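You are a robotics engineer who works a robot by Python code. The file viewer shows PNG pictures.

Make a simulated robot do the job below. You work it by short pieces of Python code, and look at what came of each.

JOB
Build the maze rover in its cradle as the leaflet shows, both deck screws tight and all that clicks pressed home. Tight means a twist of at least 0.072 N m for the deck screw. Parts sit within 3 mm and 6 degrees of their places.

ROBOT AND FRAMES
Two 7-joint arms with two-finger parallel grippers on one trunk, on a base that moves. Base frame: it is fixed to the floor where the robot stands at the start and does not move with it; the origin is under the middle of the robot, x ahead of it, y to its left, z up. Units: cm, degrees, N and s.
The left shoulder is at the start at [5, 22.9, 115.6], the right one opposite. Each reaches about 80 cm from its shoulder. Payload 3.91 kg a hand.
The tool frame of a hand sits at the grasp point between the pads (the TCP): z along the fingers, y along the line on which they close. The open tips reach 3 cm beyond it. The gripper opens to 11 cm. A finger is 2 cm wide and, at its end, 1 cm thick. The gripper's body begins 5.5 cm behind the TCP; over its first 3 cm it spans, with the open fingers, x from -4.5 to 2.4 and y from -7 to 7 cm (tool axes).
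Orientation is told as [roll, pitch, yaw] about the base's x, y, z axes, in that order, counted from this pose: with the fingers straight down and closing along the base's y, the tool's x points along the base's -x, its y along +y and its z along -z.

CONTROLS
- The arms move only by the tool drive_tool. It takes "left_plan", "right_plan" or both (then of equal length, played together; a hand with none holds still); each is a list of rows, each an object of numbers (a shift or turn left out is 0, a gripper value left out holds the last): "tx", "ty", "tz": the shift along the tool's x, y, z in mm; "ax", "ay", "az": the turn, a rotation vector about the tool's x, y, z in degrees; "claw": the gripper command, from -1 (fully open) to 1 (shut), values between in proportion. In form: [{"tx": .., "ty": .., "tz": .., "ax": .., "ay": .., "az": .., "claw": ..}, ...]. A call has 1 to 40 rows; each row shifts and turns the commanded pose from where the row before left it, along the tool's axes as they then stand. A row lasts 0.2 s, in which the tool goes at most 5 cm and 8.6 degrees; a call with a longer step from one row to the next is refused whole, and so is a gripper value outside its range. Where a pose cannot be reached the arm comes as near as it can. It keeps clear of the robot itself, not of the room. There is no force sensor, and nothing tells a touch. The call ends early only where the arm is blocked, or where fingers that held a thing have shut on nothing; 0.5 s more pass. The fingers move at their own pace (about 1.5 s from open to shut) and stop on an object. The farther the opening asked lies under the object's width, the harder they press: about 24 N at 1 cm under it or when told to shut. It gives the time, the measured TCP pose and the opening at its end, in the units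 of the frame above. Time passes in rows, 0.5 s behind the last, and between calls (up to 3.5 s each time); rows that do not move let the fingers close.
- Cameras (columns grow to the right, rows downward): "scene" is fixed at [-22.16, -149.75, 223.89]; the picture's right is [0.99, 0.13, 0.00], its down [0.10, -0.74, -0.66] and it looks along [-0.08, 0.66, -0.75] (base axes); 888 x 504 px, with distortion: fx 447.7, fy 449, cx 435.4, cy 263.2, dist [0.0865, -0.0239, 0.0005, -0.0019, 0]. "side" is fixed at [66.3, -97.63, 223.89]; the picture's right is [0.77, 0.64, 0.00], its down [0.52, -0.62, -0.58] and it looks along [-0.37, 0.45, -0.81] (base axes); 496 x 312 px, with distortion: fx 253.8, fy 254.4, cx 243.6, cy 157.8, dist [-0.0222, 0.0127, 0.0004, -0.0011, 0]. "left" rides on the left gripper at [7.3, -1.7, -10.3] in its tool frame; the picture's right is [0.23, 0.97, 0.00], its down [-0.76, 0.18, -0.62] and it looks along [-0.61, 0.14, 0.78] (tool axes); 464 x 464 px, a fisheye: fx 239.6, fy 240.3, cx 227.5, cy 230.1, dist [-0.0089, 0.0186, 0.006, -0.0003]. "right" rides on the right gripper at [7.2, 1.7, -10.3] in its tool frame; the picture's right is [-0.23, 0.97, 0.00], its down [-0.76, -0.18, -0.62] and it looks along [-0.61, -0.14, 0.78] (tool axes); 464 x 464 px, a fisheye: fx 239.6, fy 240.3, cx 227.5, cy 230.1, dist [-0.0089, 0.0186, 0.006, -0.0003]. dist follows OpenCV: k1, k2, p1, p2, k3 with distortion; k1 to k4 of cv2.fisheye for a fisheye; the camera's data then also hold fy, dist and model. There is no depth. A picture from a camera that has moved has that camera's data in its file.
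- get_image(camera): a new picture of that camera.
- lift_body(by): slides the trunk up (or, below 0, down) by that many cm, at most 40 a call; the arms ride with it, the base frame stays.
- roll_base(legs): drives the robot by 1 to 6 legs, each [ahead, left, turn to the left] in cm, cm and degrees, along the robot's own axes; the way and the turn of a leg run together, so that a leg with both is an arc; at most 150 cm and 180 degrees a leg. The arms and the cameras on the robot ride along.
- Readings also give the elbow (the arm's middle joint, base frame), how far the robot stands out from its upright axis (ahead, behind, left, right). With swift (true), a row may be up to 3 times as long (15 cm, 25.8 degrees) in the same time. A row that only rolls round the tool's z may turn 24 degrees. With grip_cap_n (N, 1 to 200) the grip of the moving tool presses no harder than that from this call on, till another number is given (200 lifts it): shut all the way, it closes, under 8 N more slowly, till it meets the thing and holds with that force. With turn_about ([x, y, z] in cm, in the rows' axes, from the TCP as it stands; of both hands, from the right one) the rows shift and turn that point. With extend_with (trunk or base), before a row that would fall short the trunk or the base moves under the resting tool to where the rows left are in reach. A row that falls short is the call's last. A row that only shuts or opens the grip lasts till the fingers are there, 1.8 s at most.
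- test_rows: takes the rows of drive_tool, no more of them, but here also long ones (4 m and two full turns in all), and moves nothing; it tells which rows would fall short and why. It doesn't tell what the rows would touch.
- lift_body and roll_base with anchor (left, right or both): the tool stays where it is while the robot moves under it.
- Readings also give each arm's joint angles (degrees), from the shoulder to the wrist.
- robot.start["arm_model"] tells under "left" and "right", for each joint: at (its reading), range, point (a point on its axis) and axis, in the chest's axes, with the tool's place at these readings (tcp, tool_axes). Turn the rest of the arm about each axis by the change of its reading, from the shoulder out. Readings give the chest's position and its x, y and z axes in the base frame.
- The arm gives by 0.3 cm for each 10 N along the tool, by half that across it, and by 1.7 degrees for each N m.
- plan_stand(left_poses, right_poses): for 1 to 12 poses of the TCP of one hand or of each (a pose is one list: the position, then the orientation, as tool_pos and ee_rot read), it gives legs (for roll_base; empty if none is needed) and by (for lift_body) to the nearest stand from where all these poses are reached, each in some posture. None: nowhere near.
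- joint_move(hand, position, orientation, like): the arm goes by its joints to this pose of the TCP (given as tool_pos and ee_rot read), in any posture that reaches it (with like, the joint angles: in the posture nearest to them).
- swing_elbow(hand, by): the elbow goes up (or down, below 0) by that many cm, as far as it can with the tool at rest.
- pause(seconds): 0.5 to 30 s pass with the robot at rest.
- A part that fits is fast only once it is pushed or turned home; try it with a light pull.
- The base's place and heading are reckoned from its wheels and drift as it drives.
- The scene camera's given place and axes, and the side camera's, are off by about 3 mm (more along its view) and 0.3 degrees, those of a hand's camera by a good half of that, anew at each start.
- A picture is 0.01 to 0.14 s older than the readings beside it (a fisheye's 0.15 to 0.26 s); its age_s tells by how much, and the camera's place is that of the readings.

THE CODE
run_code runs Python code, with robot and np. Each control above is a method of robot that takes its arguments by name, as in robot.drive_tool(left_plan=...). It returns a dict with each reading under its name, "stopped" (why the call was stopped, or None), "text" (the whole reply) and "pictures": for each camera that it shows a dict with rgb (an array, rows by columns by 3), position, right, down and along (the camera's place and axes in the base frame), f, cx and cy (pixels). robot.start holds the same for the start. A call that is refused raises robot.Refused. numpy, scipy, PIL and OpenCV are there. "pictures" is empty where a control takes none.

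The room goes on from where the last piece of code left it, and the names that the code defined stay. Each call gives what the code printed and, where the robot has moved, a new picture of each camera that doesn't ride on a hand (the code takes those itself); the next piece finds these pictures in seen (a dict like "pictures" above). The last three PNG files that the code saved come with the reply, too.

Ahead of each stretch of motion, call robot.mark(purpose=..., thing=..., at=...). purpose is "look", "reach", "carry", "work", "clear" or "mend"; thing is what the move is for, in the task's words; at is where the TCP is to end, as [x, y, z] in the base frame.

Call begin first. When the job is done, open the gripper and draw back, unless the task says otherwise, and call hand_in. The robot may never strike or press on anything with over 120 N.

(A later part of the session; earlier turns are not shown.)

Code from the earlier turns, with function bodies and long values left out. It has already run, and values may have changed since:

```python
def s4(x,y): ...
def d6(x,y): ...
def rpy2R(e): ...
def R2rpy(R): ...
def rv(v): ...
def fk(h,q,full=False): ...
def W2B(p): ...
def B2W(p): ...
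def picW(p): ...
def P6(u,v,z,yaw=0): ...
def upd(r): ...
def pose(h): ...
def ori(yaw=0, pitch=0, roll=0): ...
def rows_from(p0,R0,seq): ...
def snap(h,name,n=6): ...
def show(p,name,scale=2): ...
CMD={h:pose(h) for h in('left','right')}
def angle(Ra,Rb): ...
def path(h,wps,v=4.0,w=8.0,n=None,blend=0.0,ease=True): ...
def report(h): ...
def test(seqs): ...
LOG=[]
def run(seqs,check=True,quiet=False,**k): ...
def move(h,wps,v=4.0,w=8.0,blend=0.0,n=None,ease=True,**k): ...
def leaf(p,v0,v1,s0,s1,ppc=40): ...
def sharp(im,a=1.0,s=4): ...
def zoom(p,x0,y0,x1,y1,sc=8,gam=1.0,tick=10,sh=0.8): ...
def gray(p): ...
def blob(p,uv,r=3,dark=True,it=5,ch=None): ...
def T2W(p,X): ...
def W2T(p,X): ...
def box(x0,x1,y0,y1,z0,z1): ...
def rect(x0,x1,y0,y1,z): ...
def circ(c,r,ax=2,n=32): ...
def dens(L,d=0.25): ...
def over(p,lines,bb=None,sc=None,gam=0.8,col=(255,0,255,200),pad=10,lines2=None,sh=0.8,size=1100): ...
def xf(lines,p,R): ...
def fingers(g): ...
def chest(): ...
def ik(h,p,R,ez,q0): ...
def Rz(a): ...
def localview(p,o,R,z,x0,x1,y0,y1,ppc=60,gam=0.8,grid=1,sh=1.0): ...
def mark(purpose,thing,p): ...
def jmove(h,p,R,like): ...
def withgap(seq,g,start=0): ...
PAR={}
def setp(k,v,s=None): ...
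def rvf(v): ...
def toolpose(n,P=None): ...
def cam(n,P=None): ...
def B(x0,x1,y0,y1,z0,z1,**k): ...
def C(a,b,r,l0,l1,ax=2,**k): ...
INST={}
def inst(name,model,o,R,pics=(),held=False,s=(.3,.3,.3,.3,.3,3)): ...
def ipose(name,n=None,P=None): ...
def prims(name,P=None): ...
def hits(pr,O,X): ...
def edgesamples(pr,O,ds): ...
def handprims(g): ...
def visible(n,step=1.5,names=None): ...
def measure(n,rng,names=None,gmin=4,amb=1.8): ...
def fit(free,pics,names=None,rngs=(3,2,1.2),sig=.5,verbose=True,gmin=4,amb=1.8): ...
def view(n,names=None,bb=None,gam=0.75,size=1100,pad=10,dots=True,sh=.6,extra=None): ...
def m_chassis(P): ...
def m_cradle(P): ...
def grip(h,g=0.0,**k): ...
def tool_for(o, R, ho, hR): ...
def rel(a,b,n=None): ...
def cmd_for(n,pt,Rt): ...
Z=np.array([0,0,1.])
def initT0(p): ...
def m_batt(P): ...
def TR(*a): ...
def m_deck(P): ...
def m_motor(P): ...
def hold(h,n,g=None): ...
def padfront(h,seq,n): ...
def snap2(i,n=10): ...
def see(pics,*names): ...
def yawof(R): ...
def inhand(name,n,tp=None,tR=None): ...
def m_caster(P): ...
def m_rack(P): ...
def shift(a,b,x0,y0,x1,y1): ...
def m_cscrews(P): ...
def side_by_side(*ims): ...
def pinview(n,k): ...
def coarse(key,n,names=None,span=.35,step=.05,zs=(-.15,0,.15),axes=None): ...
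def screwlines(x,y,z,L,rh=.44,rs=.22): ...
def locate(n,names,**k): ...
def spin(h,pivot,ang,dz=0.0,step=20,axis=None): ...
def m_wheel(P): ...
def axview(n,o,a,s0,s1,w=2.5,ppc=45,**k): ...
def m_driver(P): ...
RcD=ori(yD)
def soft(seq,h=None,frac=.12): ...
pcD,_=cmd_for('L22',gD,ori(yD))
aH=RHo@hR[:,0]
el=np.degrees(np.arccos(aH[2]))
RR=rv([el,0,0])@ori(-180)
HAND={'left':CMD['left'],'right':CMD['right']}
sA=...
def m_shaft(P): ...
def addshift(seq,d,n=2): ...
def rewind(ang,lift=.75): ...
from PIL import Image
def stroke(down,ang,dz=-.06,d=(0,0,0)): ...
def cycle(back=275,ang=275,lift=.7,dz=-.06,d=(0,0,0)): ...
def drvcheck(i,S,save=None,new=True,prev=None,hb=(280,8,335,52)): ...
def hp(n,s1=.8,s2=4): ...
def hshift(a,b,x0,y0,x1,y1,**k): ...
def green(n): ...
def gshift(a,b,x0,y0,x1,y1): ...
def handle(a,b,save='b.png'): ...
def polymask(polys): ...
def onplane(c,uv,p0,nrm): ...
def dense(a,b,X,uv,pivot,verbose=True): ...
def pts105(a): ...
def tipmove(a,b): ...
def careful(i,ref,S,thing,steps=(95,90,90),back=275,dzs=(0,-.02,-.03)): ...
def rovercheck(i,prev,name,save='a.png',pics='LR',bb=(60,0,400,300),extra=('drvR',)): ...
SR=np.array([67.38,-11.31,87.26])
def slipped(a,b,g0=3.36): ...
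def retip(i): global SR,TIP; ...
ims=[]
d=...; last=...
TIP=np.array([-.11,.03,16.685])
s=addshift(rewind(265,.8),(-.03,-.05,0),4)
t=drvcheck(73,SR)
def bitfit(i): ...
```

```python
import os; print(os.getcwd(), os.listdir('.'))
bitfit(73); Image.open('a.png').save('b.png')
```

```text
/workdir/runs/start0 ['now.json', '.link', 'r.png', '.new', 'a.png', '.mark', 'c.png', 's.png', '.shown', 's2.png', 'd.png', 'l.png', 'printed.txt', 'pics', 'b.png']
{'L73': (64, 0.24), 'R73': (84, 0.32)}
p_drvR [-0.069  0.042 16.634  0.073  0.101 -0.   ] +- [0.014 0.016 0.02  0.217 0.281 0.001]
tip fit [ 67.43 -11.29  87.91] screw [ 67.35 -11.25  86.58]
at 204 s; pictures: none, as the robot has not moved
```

View /workdir/runs/start0/a.png

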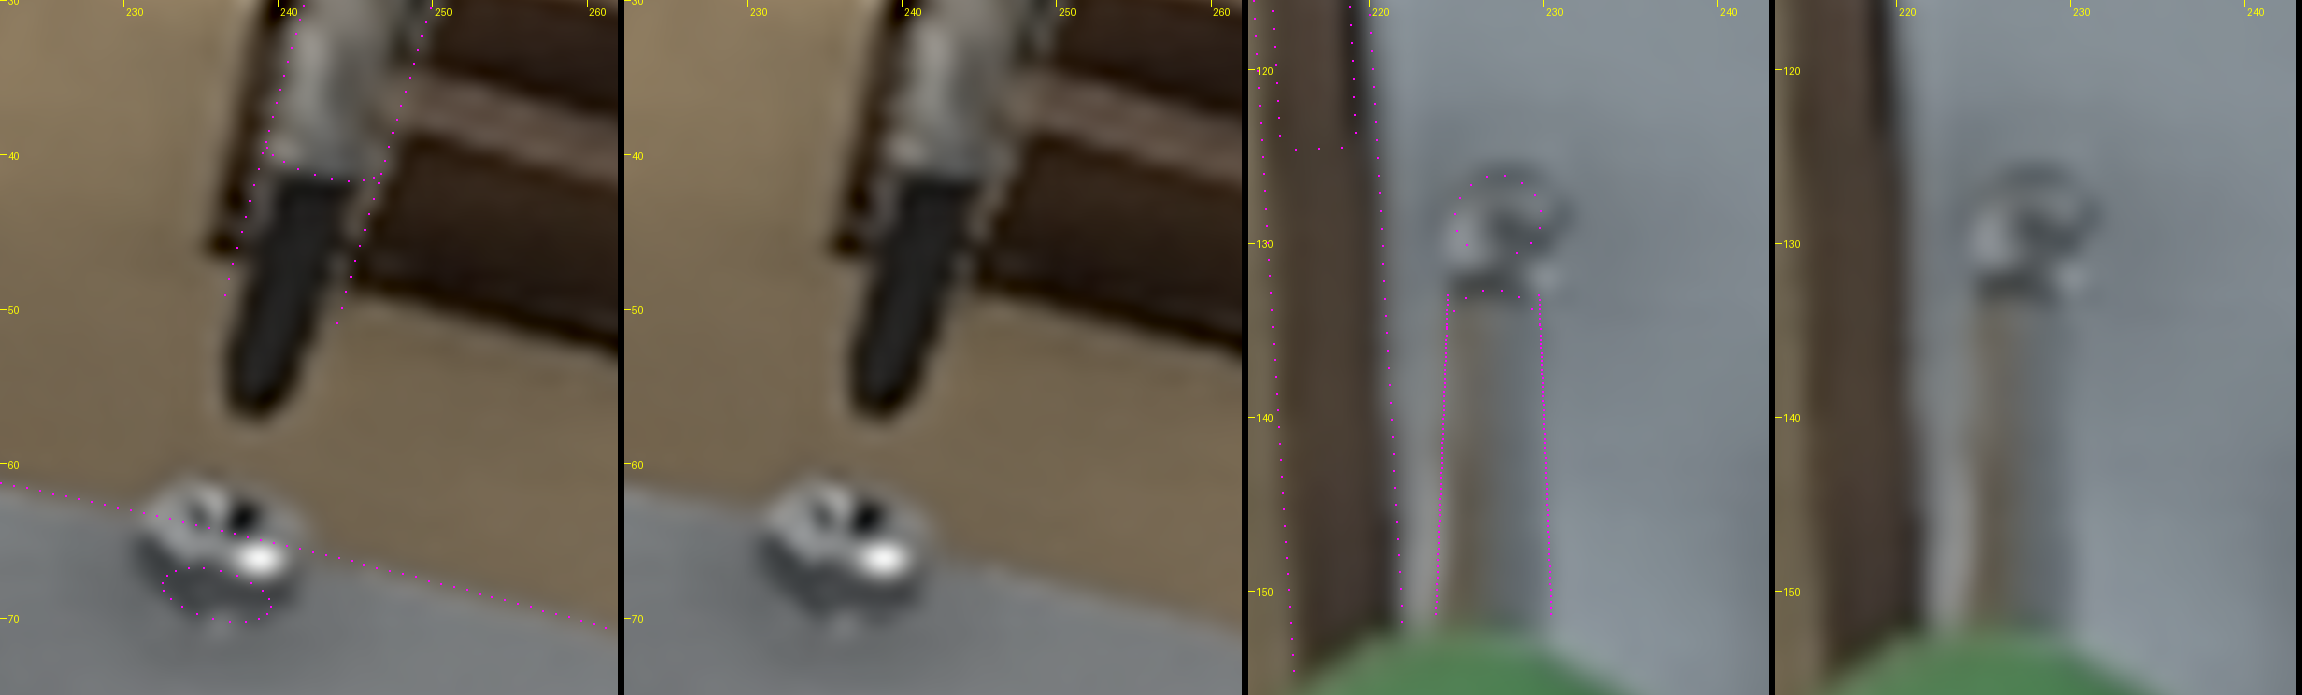

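```python
TIP=np.array([-.07,.02,16.685])
s=stroke(1.0,275,-.04,d=(0,.08,0)); mark('work','right deck screw',s[-1][0]); run({'right':soft(s)+[s[-1]]},swift=True)
t=drvcheck(74,SR); slipped(72,74)
def strip(ids):
    side_by_side(*[view(f'R{i}',bb=(216,118,240,156),size=600,dots=False,gam=1) for i in ids]).save('a.png')
    side_by_side(*[view(f'L{i}',bb=(227,42,249,75),size=650,dots=False,gam=.6) for i in ids]).save('b.png')
    for a,b in zip(ids,ids[1:]): print(a,b,'deck',shift(f'L{a}',f'L{b}',130,55,215,115),'head',shift(f'L{a}',f'L{b}',230,64,243,71),'bit',shift(f'L{a}',f'L{b}',238,47,243,55))
strip((70,71,72,74))
```

```text
t=208.2 right at [ 67.38 -11.13 103.64] rpy [-0.1  0.1 95.5] err [0.17 0.12 0.24] rot [-0.09 -0.11  0.5 ] gap 3.37 q [105.0, 36.6, -93.0, 116.0, -76.7, 90.1, 162.9] elbow [ 59.47 -40.07 122.22] chest z 115.61
tip [ 67.38 -11.21  87.09] rel screw [ 0.02  0.02 -0.17] true-cmd [ 0.19 -0.05  0.37] tip true-cmd [ 0.2  -0.04  0.37] deck [67.99 -6.68 86.58  0.01 -0.03  0.09]
   rubber ([0.01, 0.04], 0.985) cap ([0.14, 0.28], 0.997) neck ([-0.77, -0.39], 0.981) gap 3.37
70 71 deck ([-0.29, 0.29], 0.997) head ([0.27, 0.68], 0.925) bit ([-0.04, 0.52], 0.977)
71 72 deck ([-0.18, 0.19], 0.999) head ([-0.3, 0.48], 0.97) bit ([-0.33, -0.76], 0.945)
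72 74 deck ([0.24, -0.03], 0.999) head ([0.07, 0.62], 0.972) bit ([-0.38, 2.02], 0.906)
at 208 s; pictures: scene, side, a.png, b.png
```

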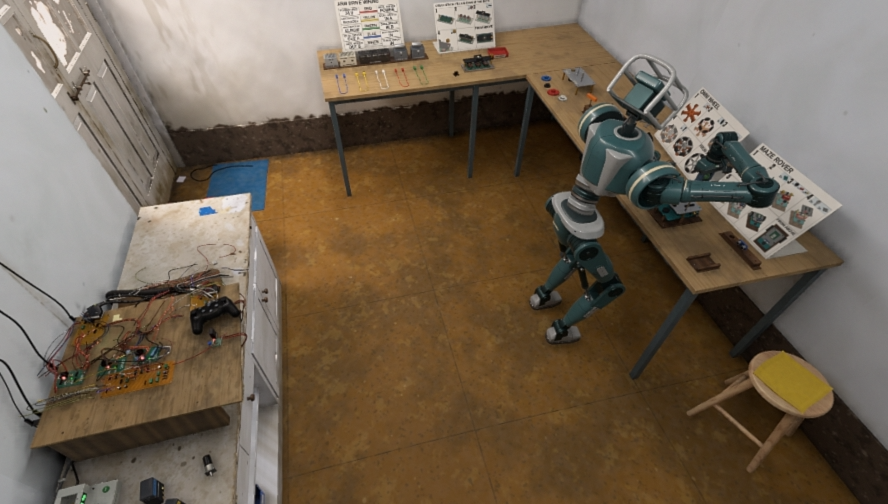

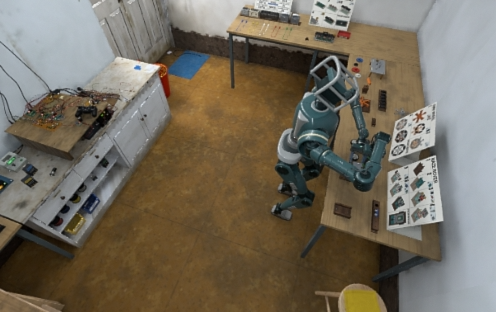

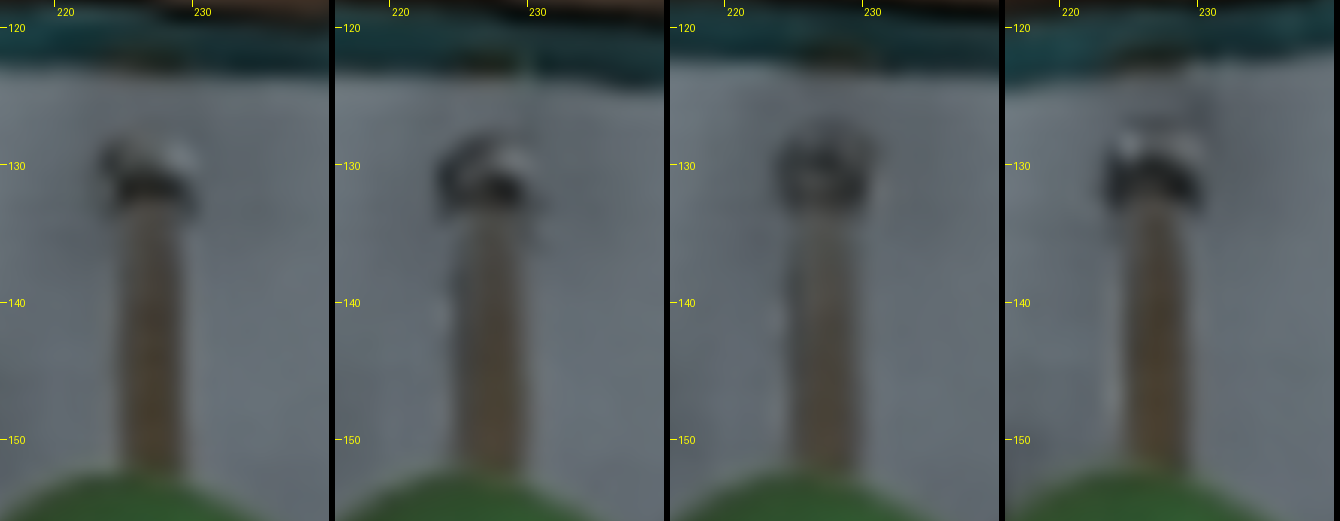

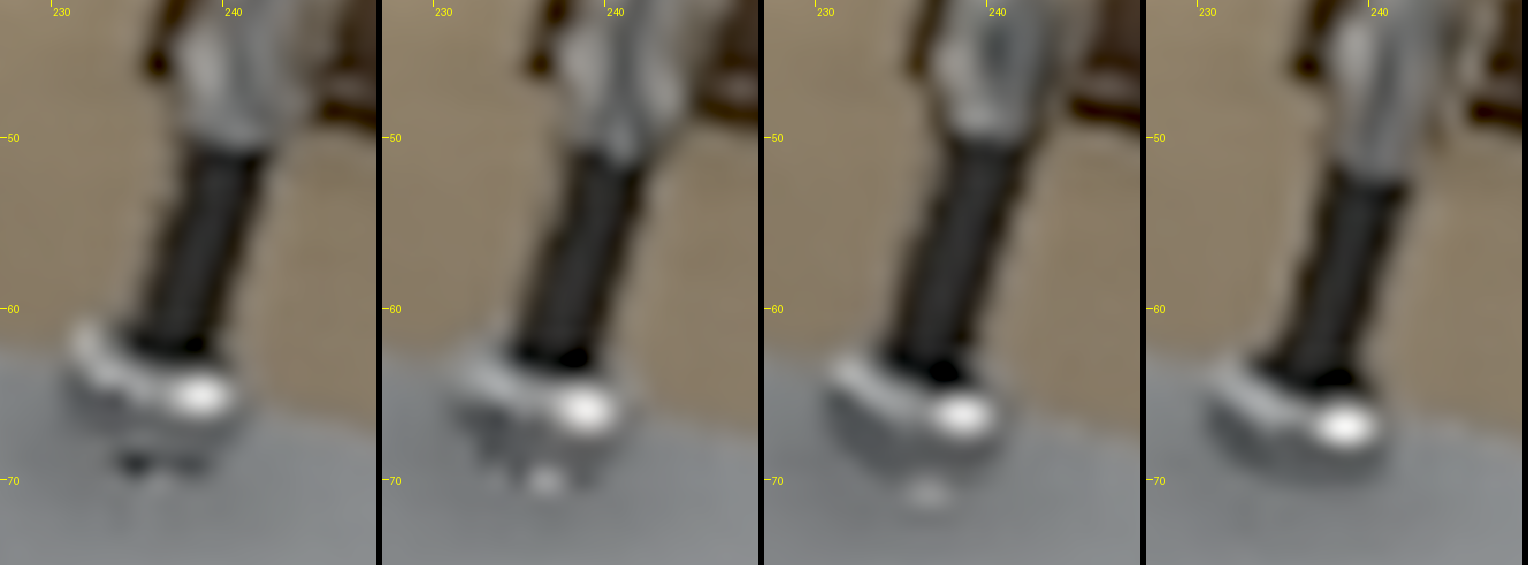

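```python
o,R=ipose('deck1'); c=cam('L74'); hl=o+R@[-.58,4.6,0]; hr=o+R@[-.6,-4.58,0]
ex=lambda h,z0:circ(h+Z*z0,.4)+circ(h+Z*(z0+.17),.4)+circ(h+Z*(z0+.3),.22)
side_by_side(view('L74',bb=(213,130,237,154),size=620,dots=False,extra=ex(hl,0)),view('L74',bb=(213,130,237,154),size=620,dots=False),view('L73',bb=(228,58,244,74),size=620,dots=False,extra=ex(hr,.2))).save('a.png')
```

```text
at 208 s; pictures: a.png
```

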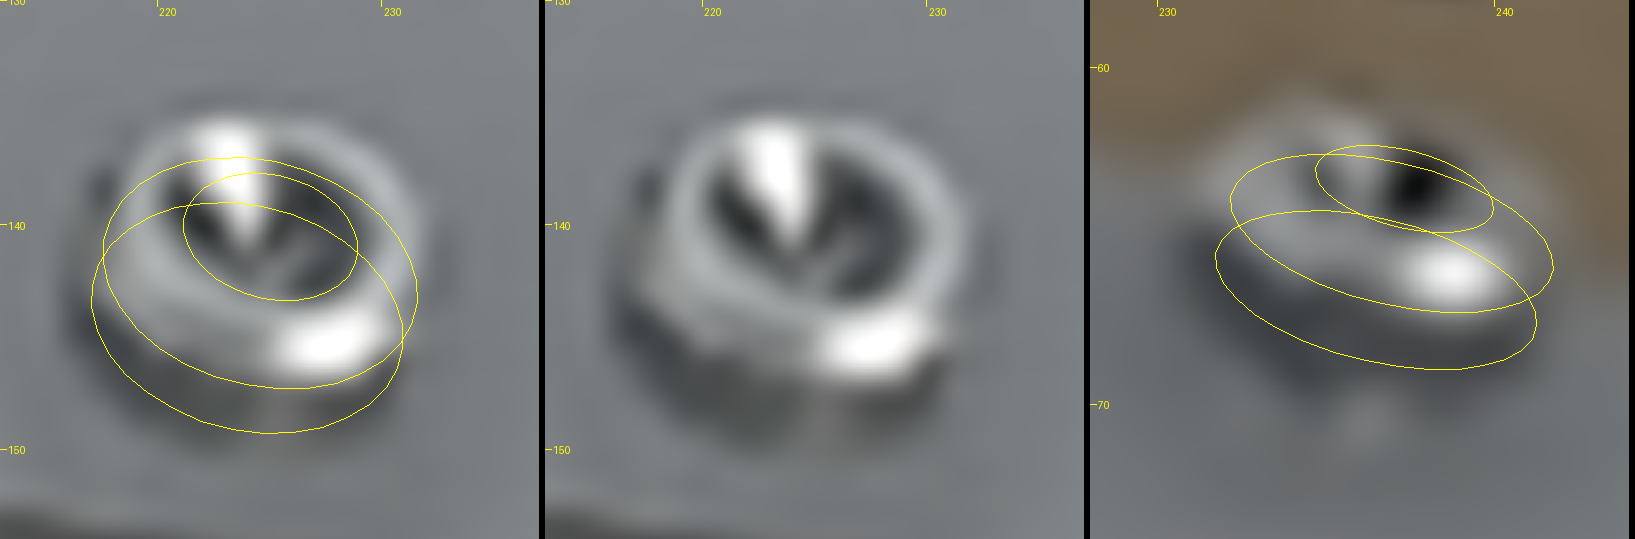

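```python
TIP=np.array([-.04,.01,16.685])
s=cycle(back=271,ang=271,lift=.85,dz=-.04,d=(0,0,.03)); mark('work','right deck screw',s[-1][0]); run({'right':soft(s)+[s[-1]]},swift=True)
t=drvcheck(75,SR); slipped(74,75); strip((72,74,75))
```

```text
t=215.1 right at [ 67.37 -11.14 103.68] rpy [-0.1  0.  95.7] err [0.17 0.1  0.29] rot [ 0.01 -0.1   0.7 ] gap 3.37 q [102.3, 36.7, -90.3, 116.1, -78.1, 92.0, 163.3] elbow [ 59.61 -40.38 121.02] chest z 115.78
tip [ 67.38 -11.25  87.16] rel screw [ 0.02 -0.02 -0.1 ] true-cmd [ 0.19 -0.05  0.46] tip true-cmd [ 0.19 -0.05  0.46] deck [68.   -6.69 86.57 -0.02 -0.01  0.09]
   rubber ([-0.0, -0.04], 0.995) cap ([-0.04, -0.05], 0.998) neck ([0.08, 0.04], 0.996) gap 3.37
72 74 deck ([0.24, -0.03], 0.999) head ([0.07, 0.62], 0.972) bit ([-0.38, 2.02], 0.906)
74 75 deck ([0.09, -0.42], 0.998) head ([0.03, 0.12], 0.989) bit ([0.25, -0.57], 0.976)
at 215 s; pictures: scene, side, a.png, b.png
```

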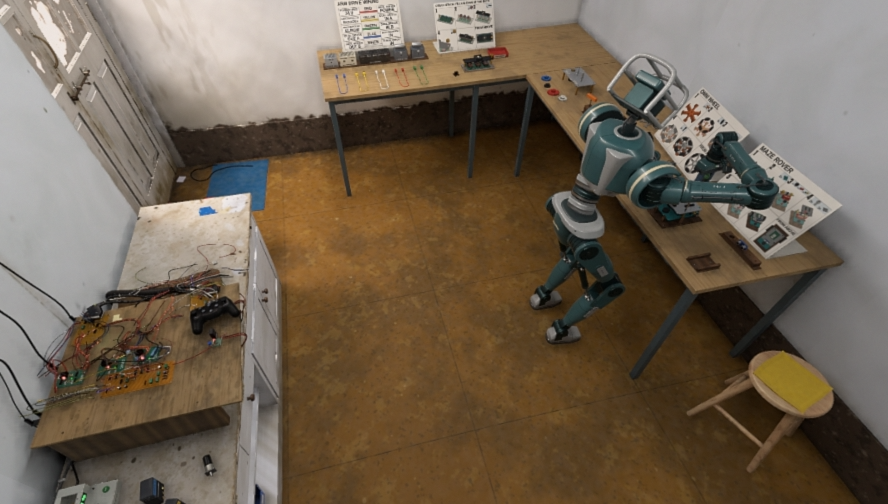

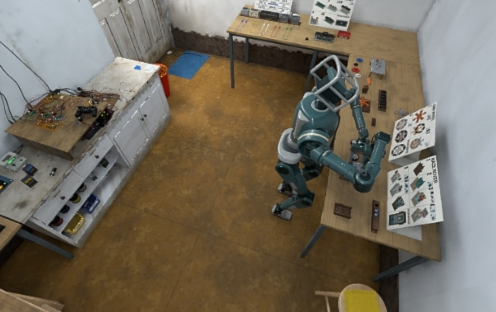

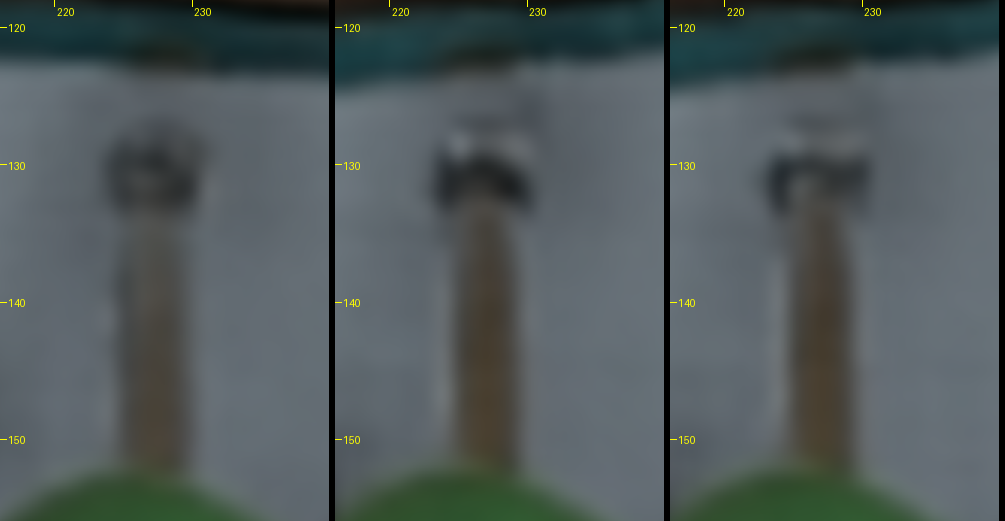

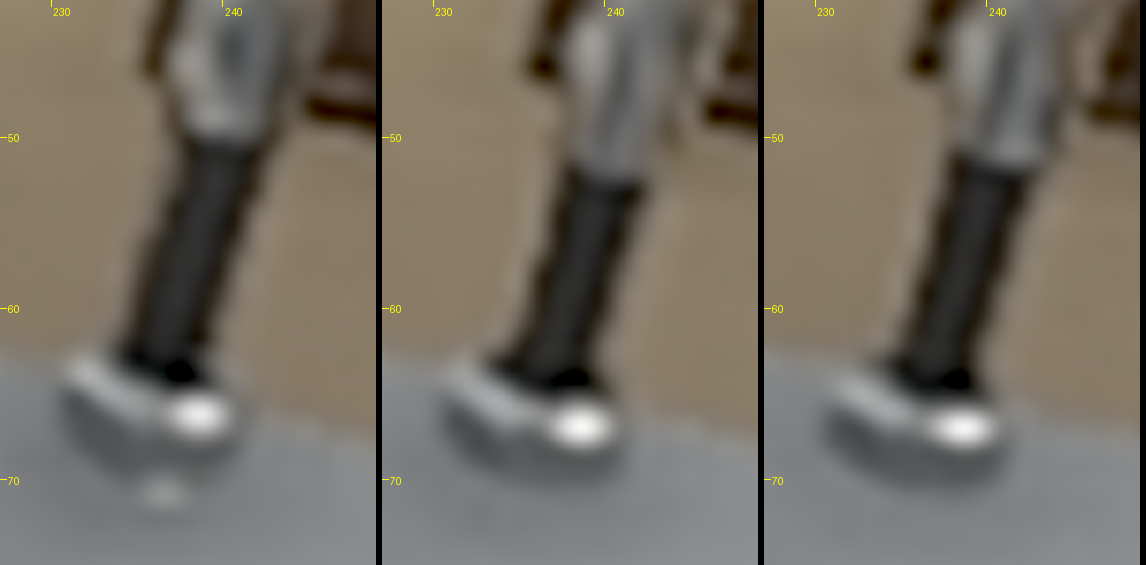

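```python
s=cycle(back=277,ang=187,lift=.85,dz=-.0,d=(0,0,.0)); mark('work','right deck screw',s[-1][0]); run({'right':soft(s)+[s[-1]]},swift=True)
t=drvcheck(76,SR); ids=(74,75,76)
if not slipped(75,76):
    s=spin('right',TIP,90,-.02); mark('work','right deck screw',s[-1][0]); run({'right':soft(s)+[s[-1]]},swift=True)
    t=drvcheck(77,SR); slipped(75,77); ids+=(77,)
strip(ids)
```

```text
t=222.3 right at [ 67.36 -11.17 103.66] rpy [  -0.1    0.  -174.3] err [0.13 0.02 0.27] rot [0.1  0.01 0.7 ] gap 3.37 q [100.8, 36.9, -88.6, 116.1, -78.7, 93.2, 73.3] elbow [ 59.78 -40.05 120.51] chest z 115.75
tip [ 67.41 -11.24  87.05] rel screw [ 0.05 -0.   -0.21] true-cmd [ 0.25 -0.05  0.35] tip true-cmd [ 0.21 -0.04  0.35] deck [68.01 -6.68 86.58  0.01  0.06  0.13]
   rubber ([0.11, 0.07], 0.909) cap ([-0.6, 0.21], 0.992) neck ([-0.49, 0.06], 0.949) gap 3.37
t=224.0 right at [ 67.31 -11.26 103.69] rpy [ 0.   0.  95.3] err [ 0.1  -0.02  0.32] rot [0.  0.  0.3] gap 3.37 q [106.2, 36.9, -94.5, 116.5, -76.2, 89.1, 163.0] elbow [ 59.48 -40.19 123.05] chest z 115.64
tip [ 67.24 -11.38  87.09] rel screw [-0.12 -0.15 -0.17] true-cmd [-0.   -0.19  0.41] tip true-cmd [ 0.04 -0.18  0.41] deck [67.98 -6.68 86.59  0.02  0.04  0.05]
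   rubber ([0.05, -0.0], 0.987) cap ([0.36, -0.5], 0.998) neck ([-0.61, 0.5], 0.991) gap 3.37
74 75 deck ([0.09, -0.42], 0.998) head ([0.03, 0.12], 0.989) bit ([0.25, -0.57], 0.976)
75 76 deck ([-0.21, 0.31], 0.997) head ([-0.35, 0.25], 0.978) bit ([-0.32, 0.44], 0.959)
76 77 deck ([0.02, -0.04], 0.998) head ([-0.19, 0.19], 0.968) bit ([-0.11, 0.16], 0.896)
at 224 s; pictures: scene, side, a.png, b.png
```

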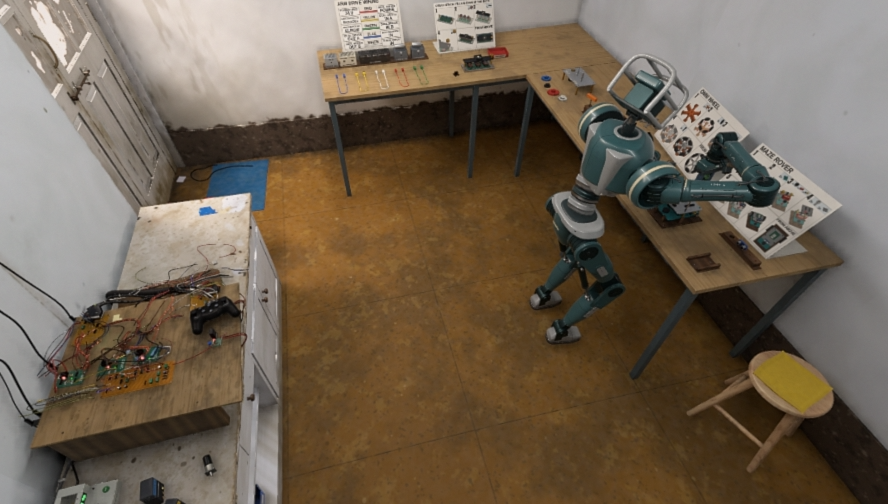

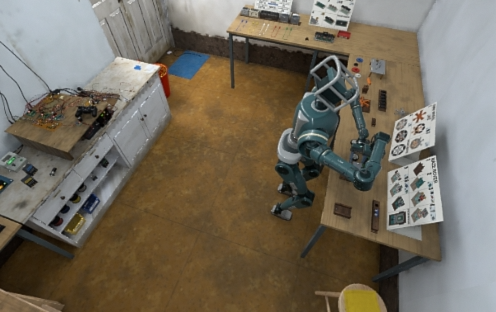

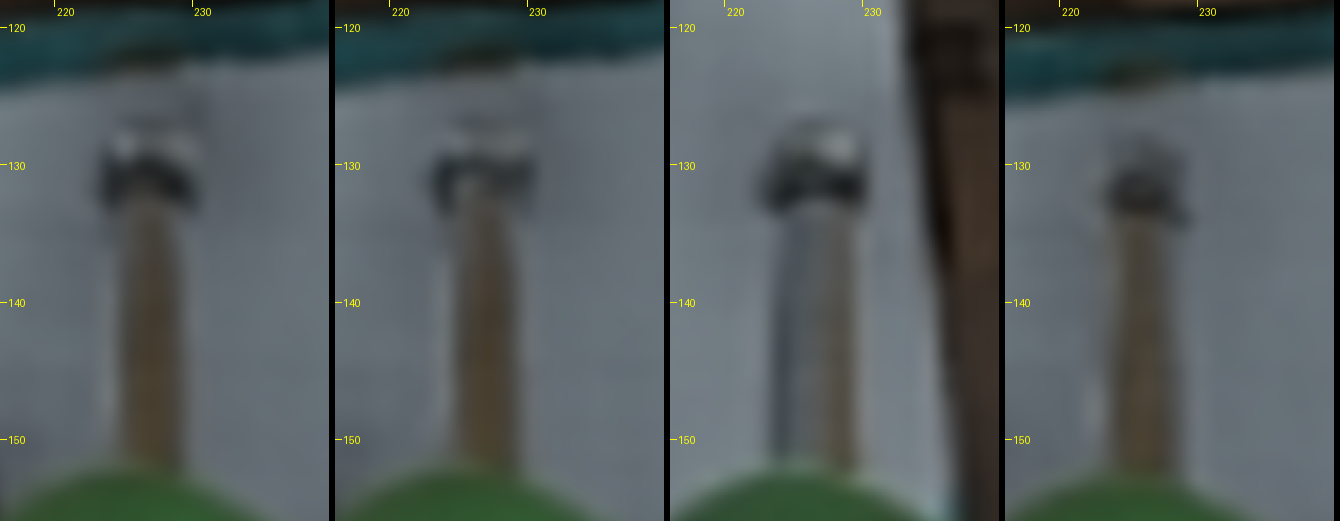

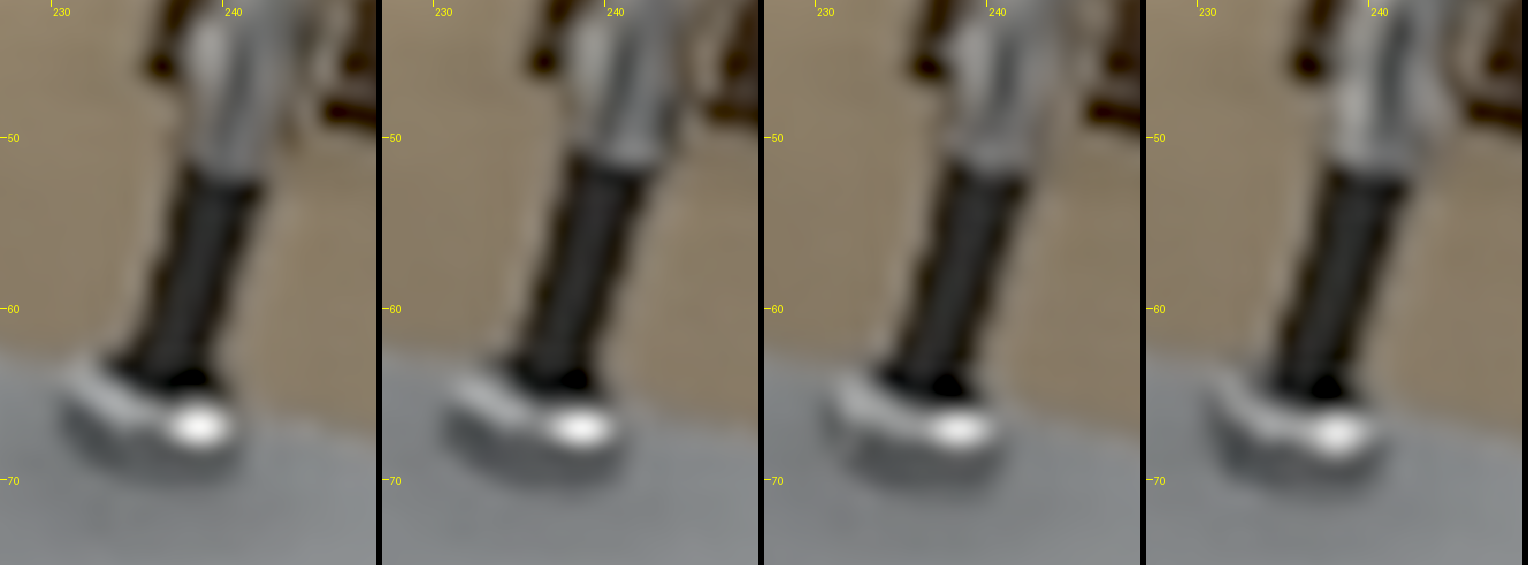

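```python
TIP=np.array([-.14,-.0,16.685])
s=rewind(272,.9); mark('work','right deck screw',s[-1][0]); run({'right':soft(s)+[s[-1]]},swift=True)
t=drvcheck(78,SR)
def bitfit(i):
    ns=[f'L{i}',f'R{i}']; old=PAR['p_drvR'].copy(); old[:2]=TIP[:2]; setp('p_drvR',old,(.1,.1,.04,.6,.6,1e-3))
    fit(['p_drvR'],ns,names=['drvR'],rngs=(2,1.2)); o,R=ipose('drvR',ns[1]); od,Rd=ipose('deck1'); print('tip fit',o-R[:,0]*.04,'screw',od+Rd@[-.61,-4.58,0])
    side_by_side(view(ns[0],bb=(222,30,262,75),size=750),view(ns[0],bb=(222,30,262,75),size=750,dots=False),view(ns[1],bb=(213,116,243,156),size=750)).save('a.png')
bitfit(78); slipped(73,78)
o,R=ipose('deck1'); hr=o+R@[-.6,-4.58,0]
side_by_side(view('L78',bb=(228,58,244,74),size=620,dots=False,extra=ex(hr,.0)),view('L78',bb=(228,58,244,74),size=620,dots=False),view('L73',bb=(228,58,244,74),size=620,dots=False)).save('b.png')
for a,b in((68,73),(73,78)): print(a,b,'deck',shift(f'L{a}',f'L{b}',130,55,215,115),'edge',shift(f'L{a}',f'L{b}',245,60,280,85),'head',shift(f'L{a}',f'L{b}',232,60,241,68))
```

```text
t=227.5 right at [ 67.19 -11.27 104.62] rpy [-0.1  0.2  7.7] err [ 0.13 -0.15  0.35] rot [-0.12  0.19  0.7 ] gap 3.37 q [93.1, 35.7, -77.8, 116.0, -81.4, 101.5, -106.9] elbow [ 60.25 -39.66 117.38] chest z 115.64
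tip [ 67.3  -11.14  87.89] rel screw [-0.06  0.1   0.63] true-cmd [ 0.13 -0.04  0.3 ] tip true-cmd [ 0.1  -0.03  0.3 ] deck [68.   -6.69 86.57  0.    0.    0.2 ]
{'L78': (69, 0.26), 'R78': (78, 0.47)}
p_drvR [-0.099 -0.106 16.624  0.46  -0.013 -0.   ] +- [0.015 0.02  0.02  0.251 0.289 0.001]
tip fit [ 67.27 -11.25  87.91] screw [ 67.37 -11.27  86.57]
   rubber ([-0.08, -0.08], 0.99) cap ([0.71, -0.3], 0.996) neck ([-0.65, 0.26], 0.997) gap 3.37
68 73 deck ([-0.98, 0.73], 0.995) edge ([-0.21, 0.56], 0.996) head None
73 78 deck ([0.22, -0.19], 0.999) edge ([-0.09, -0.18], 0.998) head None
at 228 s; pictures: scene, side, a.png, b.png
```

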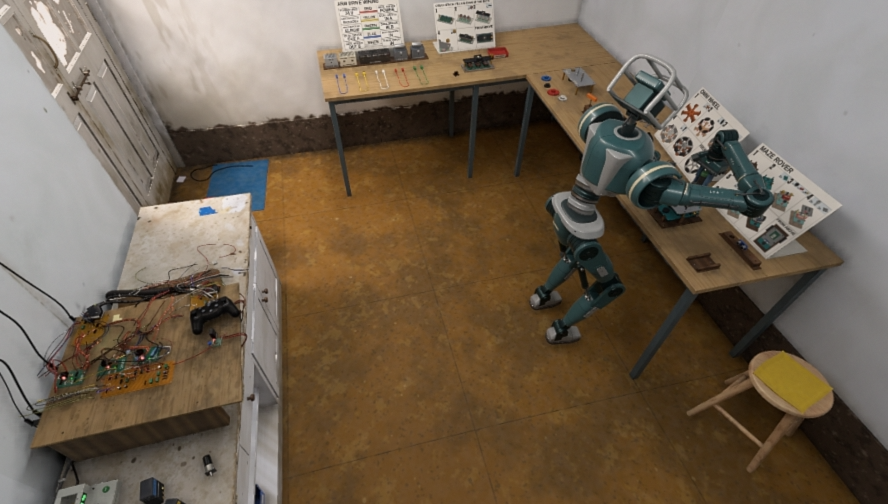

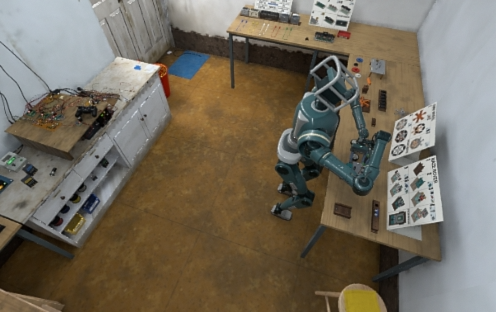

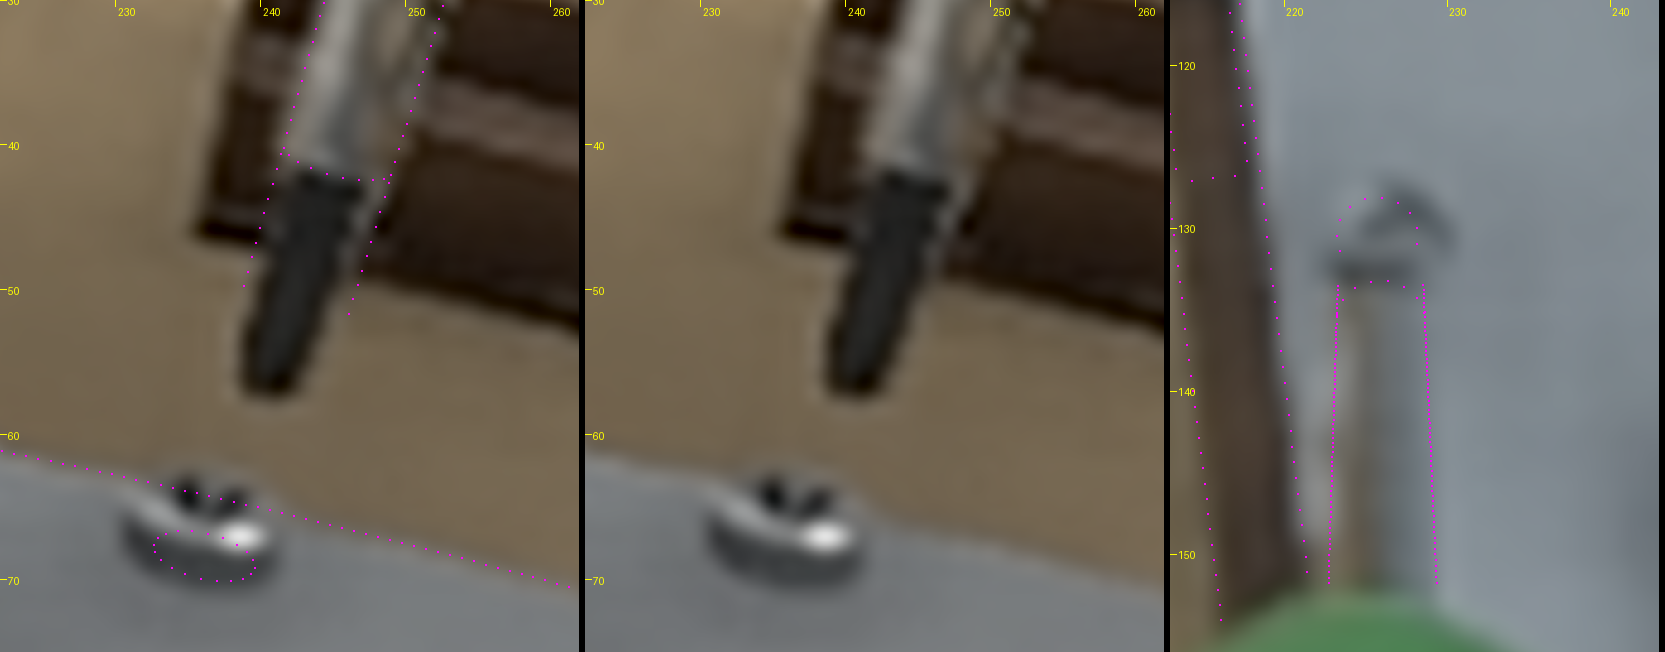

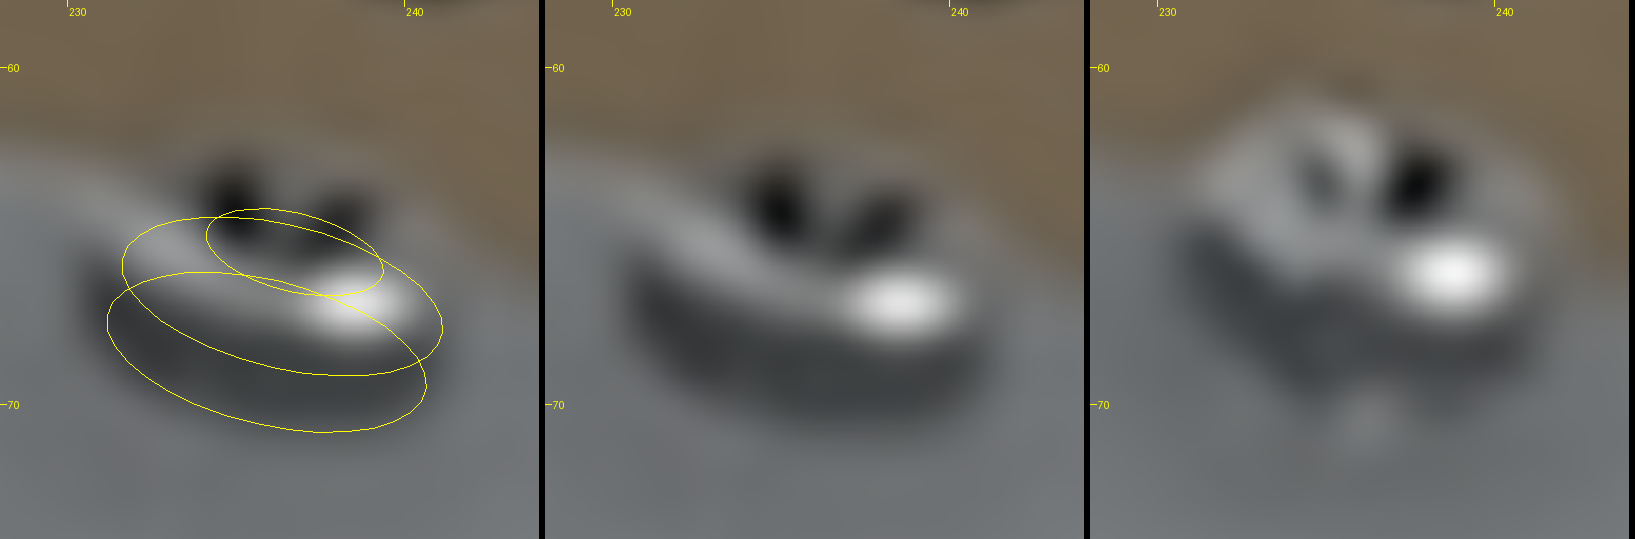

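```python
TIP=np.array([-.11,-.08,16.665])
s=stroke(1.18,182,0,d=(.15,.04,0)); mark('work','right deck screw',s[-1][0]); run({'right':soft(s)+[s[-1]]},swift=True)
t=drvcheck(79,SR); ids=(74,77,79)
if not slipped(78,79) and t[2]<87.1:
    s=spin('right',TIP,90,0); mark('work','right deck screw',s[-1][0]); run({'right':soft(s)+[s[-1]]},swift=True)
    t=drvcheck(80,SR); slipped(77,80); ids+=(80,)
strip(ids)
```

```text
t=230.6 right at [ 67.41 -11.34 103.55] rpy [  -0.2   -0.2 -173.6] err [-0.04 -0.12  0.46] rot [0.18 0.22 1.4 ] gap 3.38 q [97.7, 36.9, -85.7, 116.0, -80.3, 95.1, 72.8] elbow [ 59.98 -40.28 119.31] chest z 115.83
tip [ 67.37 -11.23  86.88] rel screw [ 0.01  0.   -0.38] true-cmd [ 0.1  -0.12  0.46] tip true-cmd [ 0.04 -0.09  0.46] deck [67.97 -6.7  86.56  0.07  0.06 -1.02]
   rubber ([3.24, -1.68], 0.361) cap ([1.19, 1.3], 0.945) neck ([0.37, 0.29], 0.93) gap 3.38
74 77 deck ([-0.12, -0.16], 0.999) head ([-0.45, 0.48], 0.962) bit ([0.1, 0.11], 0.89)
77 79 deck ([0.84, -0.75], 0.987) head ([1.72, 0.52], 0.916) bit ([-0.01, 1.52], 0.862)
at 231 s; pictures: scene, side, a.png, b.png
```

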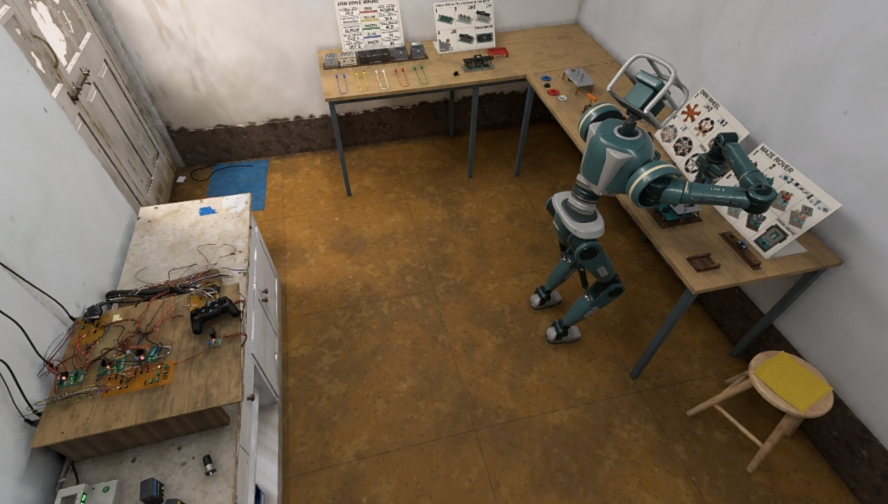

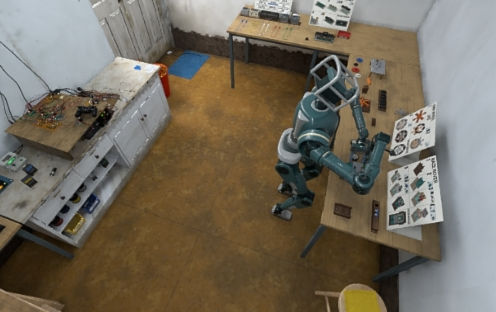

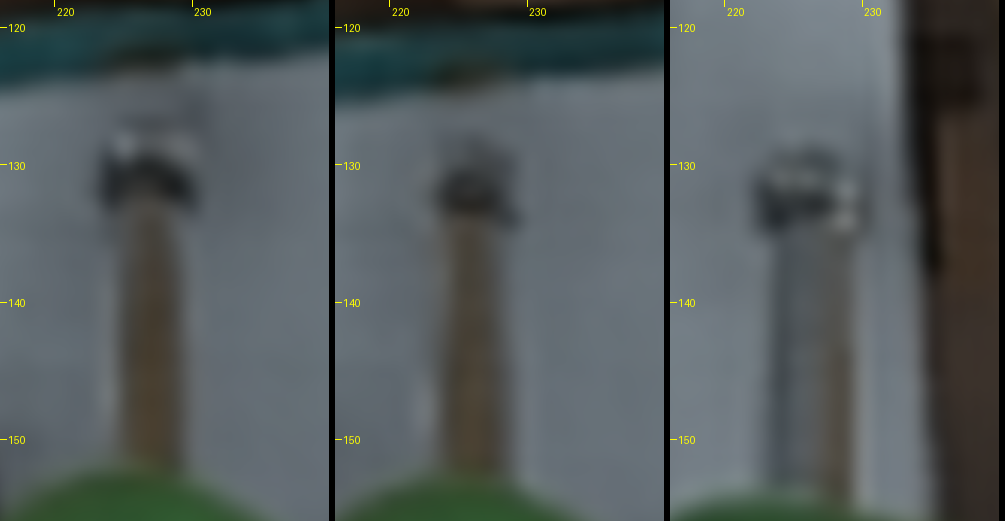

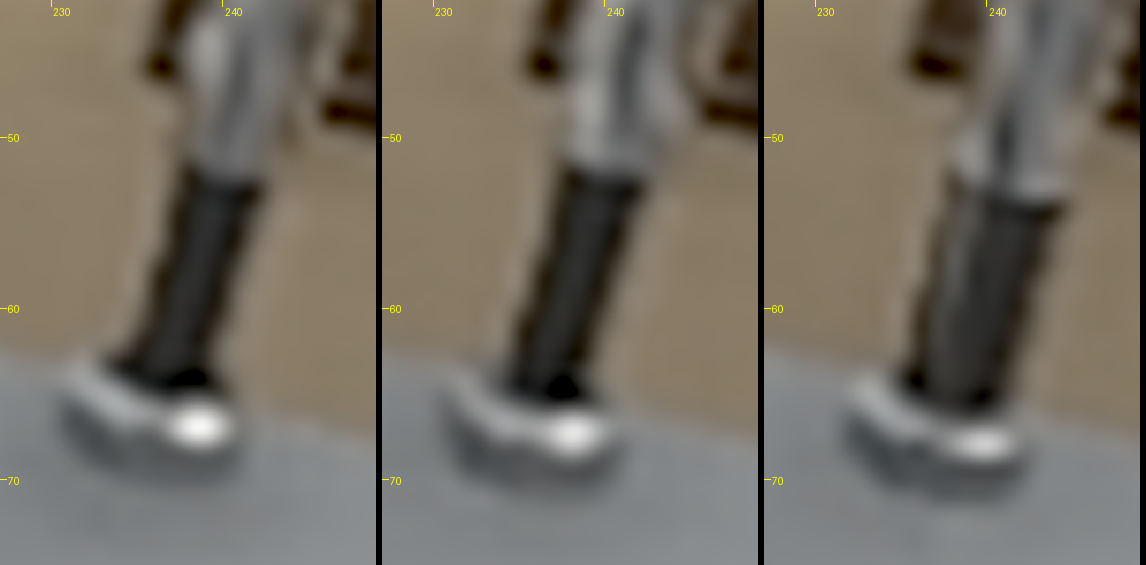

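```python
side_by_side(*[view(n,bb=(175,140,275,270),size=700,dots=False) for n in('R64','R76','R79')]).save('a.png')
print(HAND); print(aH, RR, el); print(len(sA)); 
for x in sA[::3]+[sA[-1]]: print(x[0],R2rpy(x[1]),x[2] if len(x)>2 else None)
print(pcD,RcD, ipose('drv0'), PAR['p_drvL'],INST['drvL'])
for l in LOG:
    if 95<l[0]<123: print(l[0],l[1],l[2][0],R2rpy(l[2][1]),l[4])
```

```text
{'left': (array([70., 11., 95.]), array([[-0.  , -1.  , -0.  ],
       [-0.71,  0.  , -0.71],
       [ 0.71, -0.  , -0.71]])), 'right': (array([69.85,  6.26, 97.4 ]), array([[ 1.  ,  0.  , -0.  ],
       [ 0.  , -0.75,  0.66],
       [ 0.  , -0.66, -0.75]]))}
[-0.   -0.66  0.75] [[ 1.    0.    0.  ]
 [ 0.   -0.75  0.66]
 [ 0.   -0.66 -0.75]] 41.25134011073627
32
[69.85  5.36 97.79] [ -38.26    1.16 -178.29] None
[ 69.45   2.1  100.12] [ -25.16    7.27 -161.09] None
[ 68.68   0.84 102.46] [ -15.3    10.8  -137.34] None
[ 67.91  -0.41 104.79] [  -4.84   10.08 -113.24] None
[ 67.69  -0.93 105.33] [ -1.34   8.12 -88.68] None
[ 67.56  -1.33 105.6 ] [  0.28   5.49 -64.22] None
[ 67.42  -1.74 105.87] [  0.66   2.44 -39.92] None
[ 67.31  -2.07 106.04] [  0.     0.   -15.64] None
[ 67.31  -2.07 105.76] [0.   0.   8.82] None
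[ 67.31  -2.07 105.48] [ 0.    0.   33.29] None
[ 67.31  -2.07 105.29] [ 0.    0.   49.66] None
[ 67.31  -2.07 105.29] [ 0.  0. 50.] None
[72.04 30.88 83.34] [[-0.99 -0.14  0.  ]
 [-0.14  0.99  0.  ]
 [ 0.    0.   -1.  ]] (array([83.81, 32.48, 80.44]), array([[-0.99,  0.14,  0.06],
       [-0.14, -0.99,  0.01],
       [ 0.06,  0.  ,  1.  ]])) [-11.85   0.     3.09   0.     0.43   0.07] {'model': 'driver', 'R': array([[ 1.  ,  0.  , -0.07],
       [ 0.  , -1.  ,  0.  ],
       [-0.07,  0.  , -1.  ]]), 'pics': ['L48', 'R48', 'L49', 'R49'], 'held': True, 'via': {'R48': 'L48', 'R49': 'L49'}}
95.6 right [ 81.13 -40.78  85.75] [  0.    0.  -90.6] 0.82
100.1 right [ 67.35 -11.12  90.96] [ 0.  0. 40.] 0.82
100.6 right [ 67.17 -11.24  90.9 ] [ 0.  0. 40.] 0.82
101.9 right [ 67.16 -11.25  90.18] [ 0.  0. 40.] 0.82
106.8 right [ 67.11 -11.23  89.69] [ 0.  0. 95.] 0.82
106.8 left [72.04 30.88 83.34] [0.   0.   7.95] 4.21
107.9 left [72.06 30.73 83.34] [0.   0.   7.95] 2.69
107.9 right [ 67.11 -11.23  89.69] [ 0.  0. 95.] 1.95
112.1 left [70. 11. 95.] [ 0. 45. 90.] 2.66
112.1 right [ 70.     0.79 103.18] [ -41.25    0.   -180.  ] 5.51
113.9 right [69.85  6.26 97.4 ] [ -41.25    0.   -180.  ] 4.37
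114.6 right [69.85  6.26 97.4 ] [ -41.25    0.   -180.  ] 2.93
115.6 left [70. 11. 95.] [ 0. 45. 90.] 6.47
122.3 right [ 67.31  -2.07 105.29] [ 0.  0. 50.] 2.93
at 231 s; pictures: a.png
```

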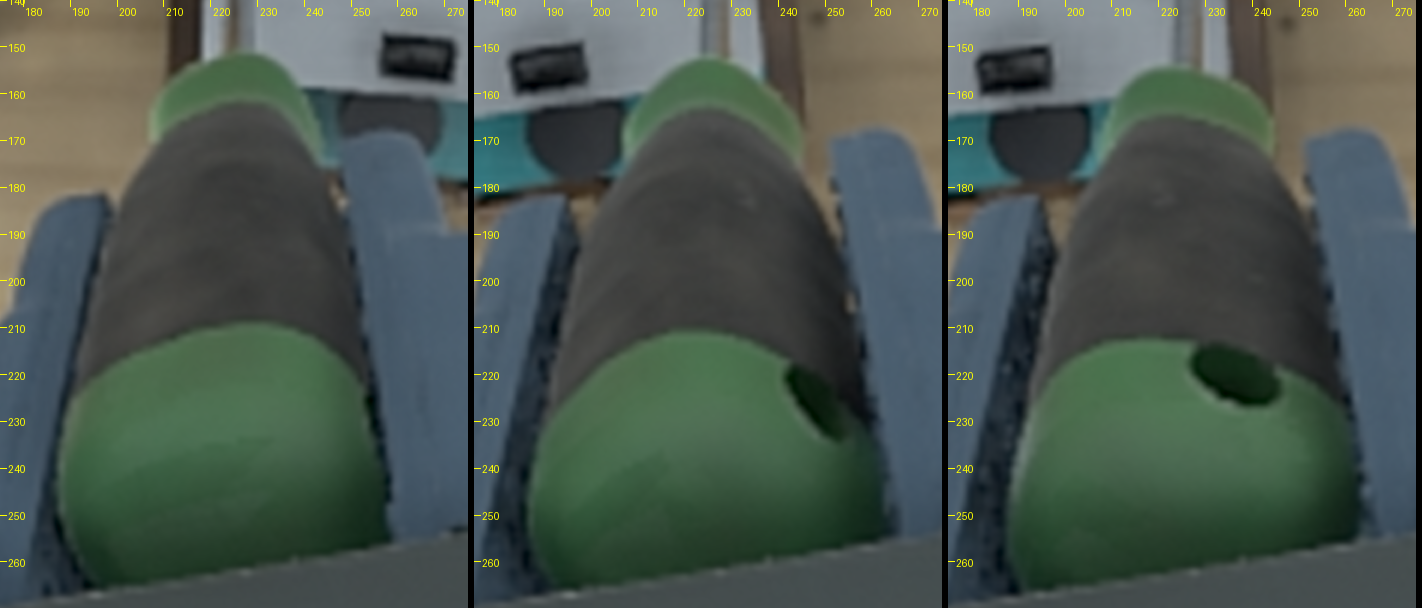

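```python
p0,R0=CMD['right']; CMD['right']=(p0+Z*.32,Rz(.5)@R0); p0,R0=CMD['right']
R1=Rz(1.5)@R0; R2=Rz(2.8)@R0
s=[(p0+Z*.03,R1),(p0+Z*.12,R2),(p0+Z*.25,R2),(p0+Z*.5,R2),(p0+Z*.7,R2)]
mark('clear','right deck screw',s[-1][0]); run({'right':s+[s[-1]]})
t=drvcheck(80,SR); bitfit(80); slipped(79,80)
view('L80',bb=(60,0,400,300),size=1200).save('b.png')
```

```text
t=231.9 right at [ 67.54 -11.39 104.27] rpy [   0.3    0.1 -171.8] err [ 0.09 -0.18  0.16] rot [-0.28 -0.14 -0.1 ] gap 3.34 q [98.3, 36.7, -85.1, 115.9, -79.8, 96.0, 71.2] elbow [ 59.97 -40.56 119.69] chest z 115.83
tip [ 67.5  -11.42  87.4 ] rel screw [ 0.15 -0.19  0.14] true-cmd [ 0.14 -0.14 -0.05] tip true-cmd [ 0.18 -0.27 -0.05] deck [67.98 -6.72 86.57  0.07  0.06 -0.74]
{'L80': (69, 0.28), 'R80': (81, 0.08)}
p_drvR [-0.226 -0.068 16.655  0.217 -0.514 -0.   ] +- [0.014 0.016 0.022 0.207 0.242 0.001]
tip fit [ 67.39 -11.45  87.37] screw [ 67.27 -11.29  86.57]
   rubber ([-0.32, -0.06], 0.988) cap ([-0.43, -0.24], 0.997) neck ([0.06, 0.18], 0.997) gap 3.34
at 232 s; pictures: scene, side, a.png, b.png
```

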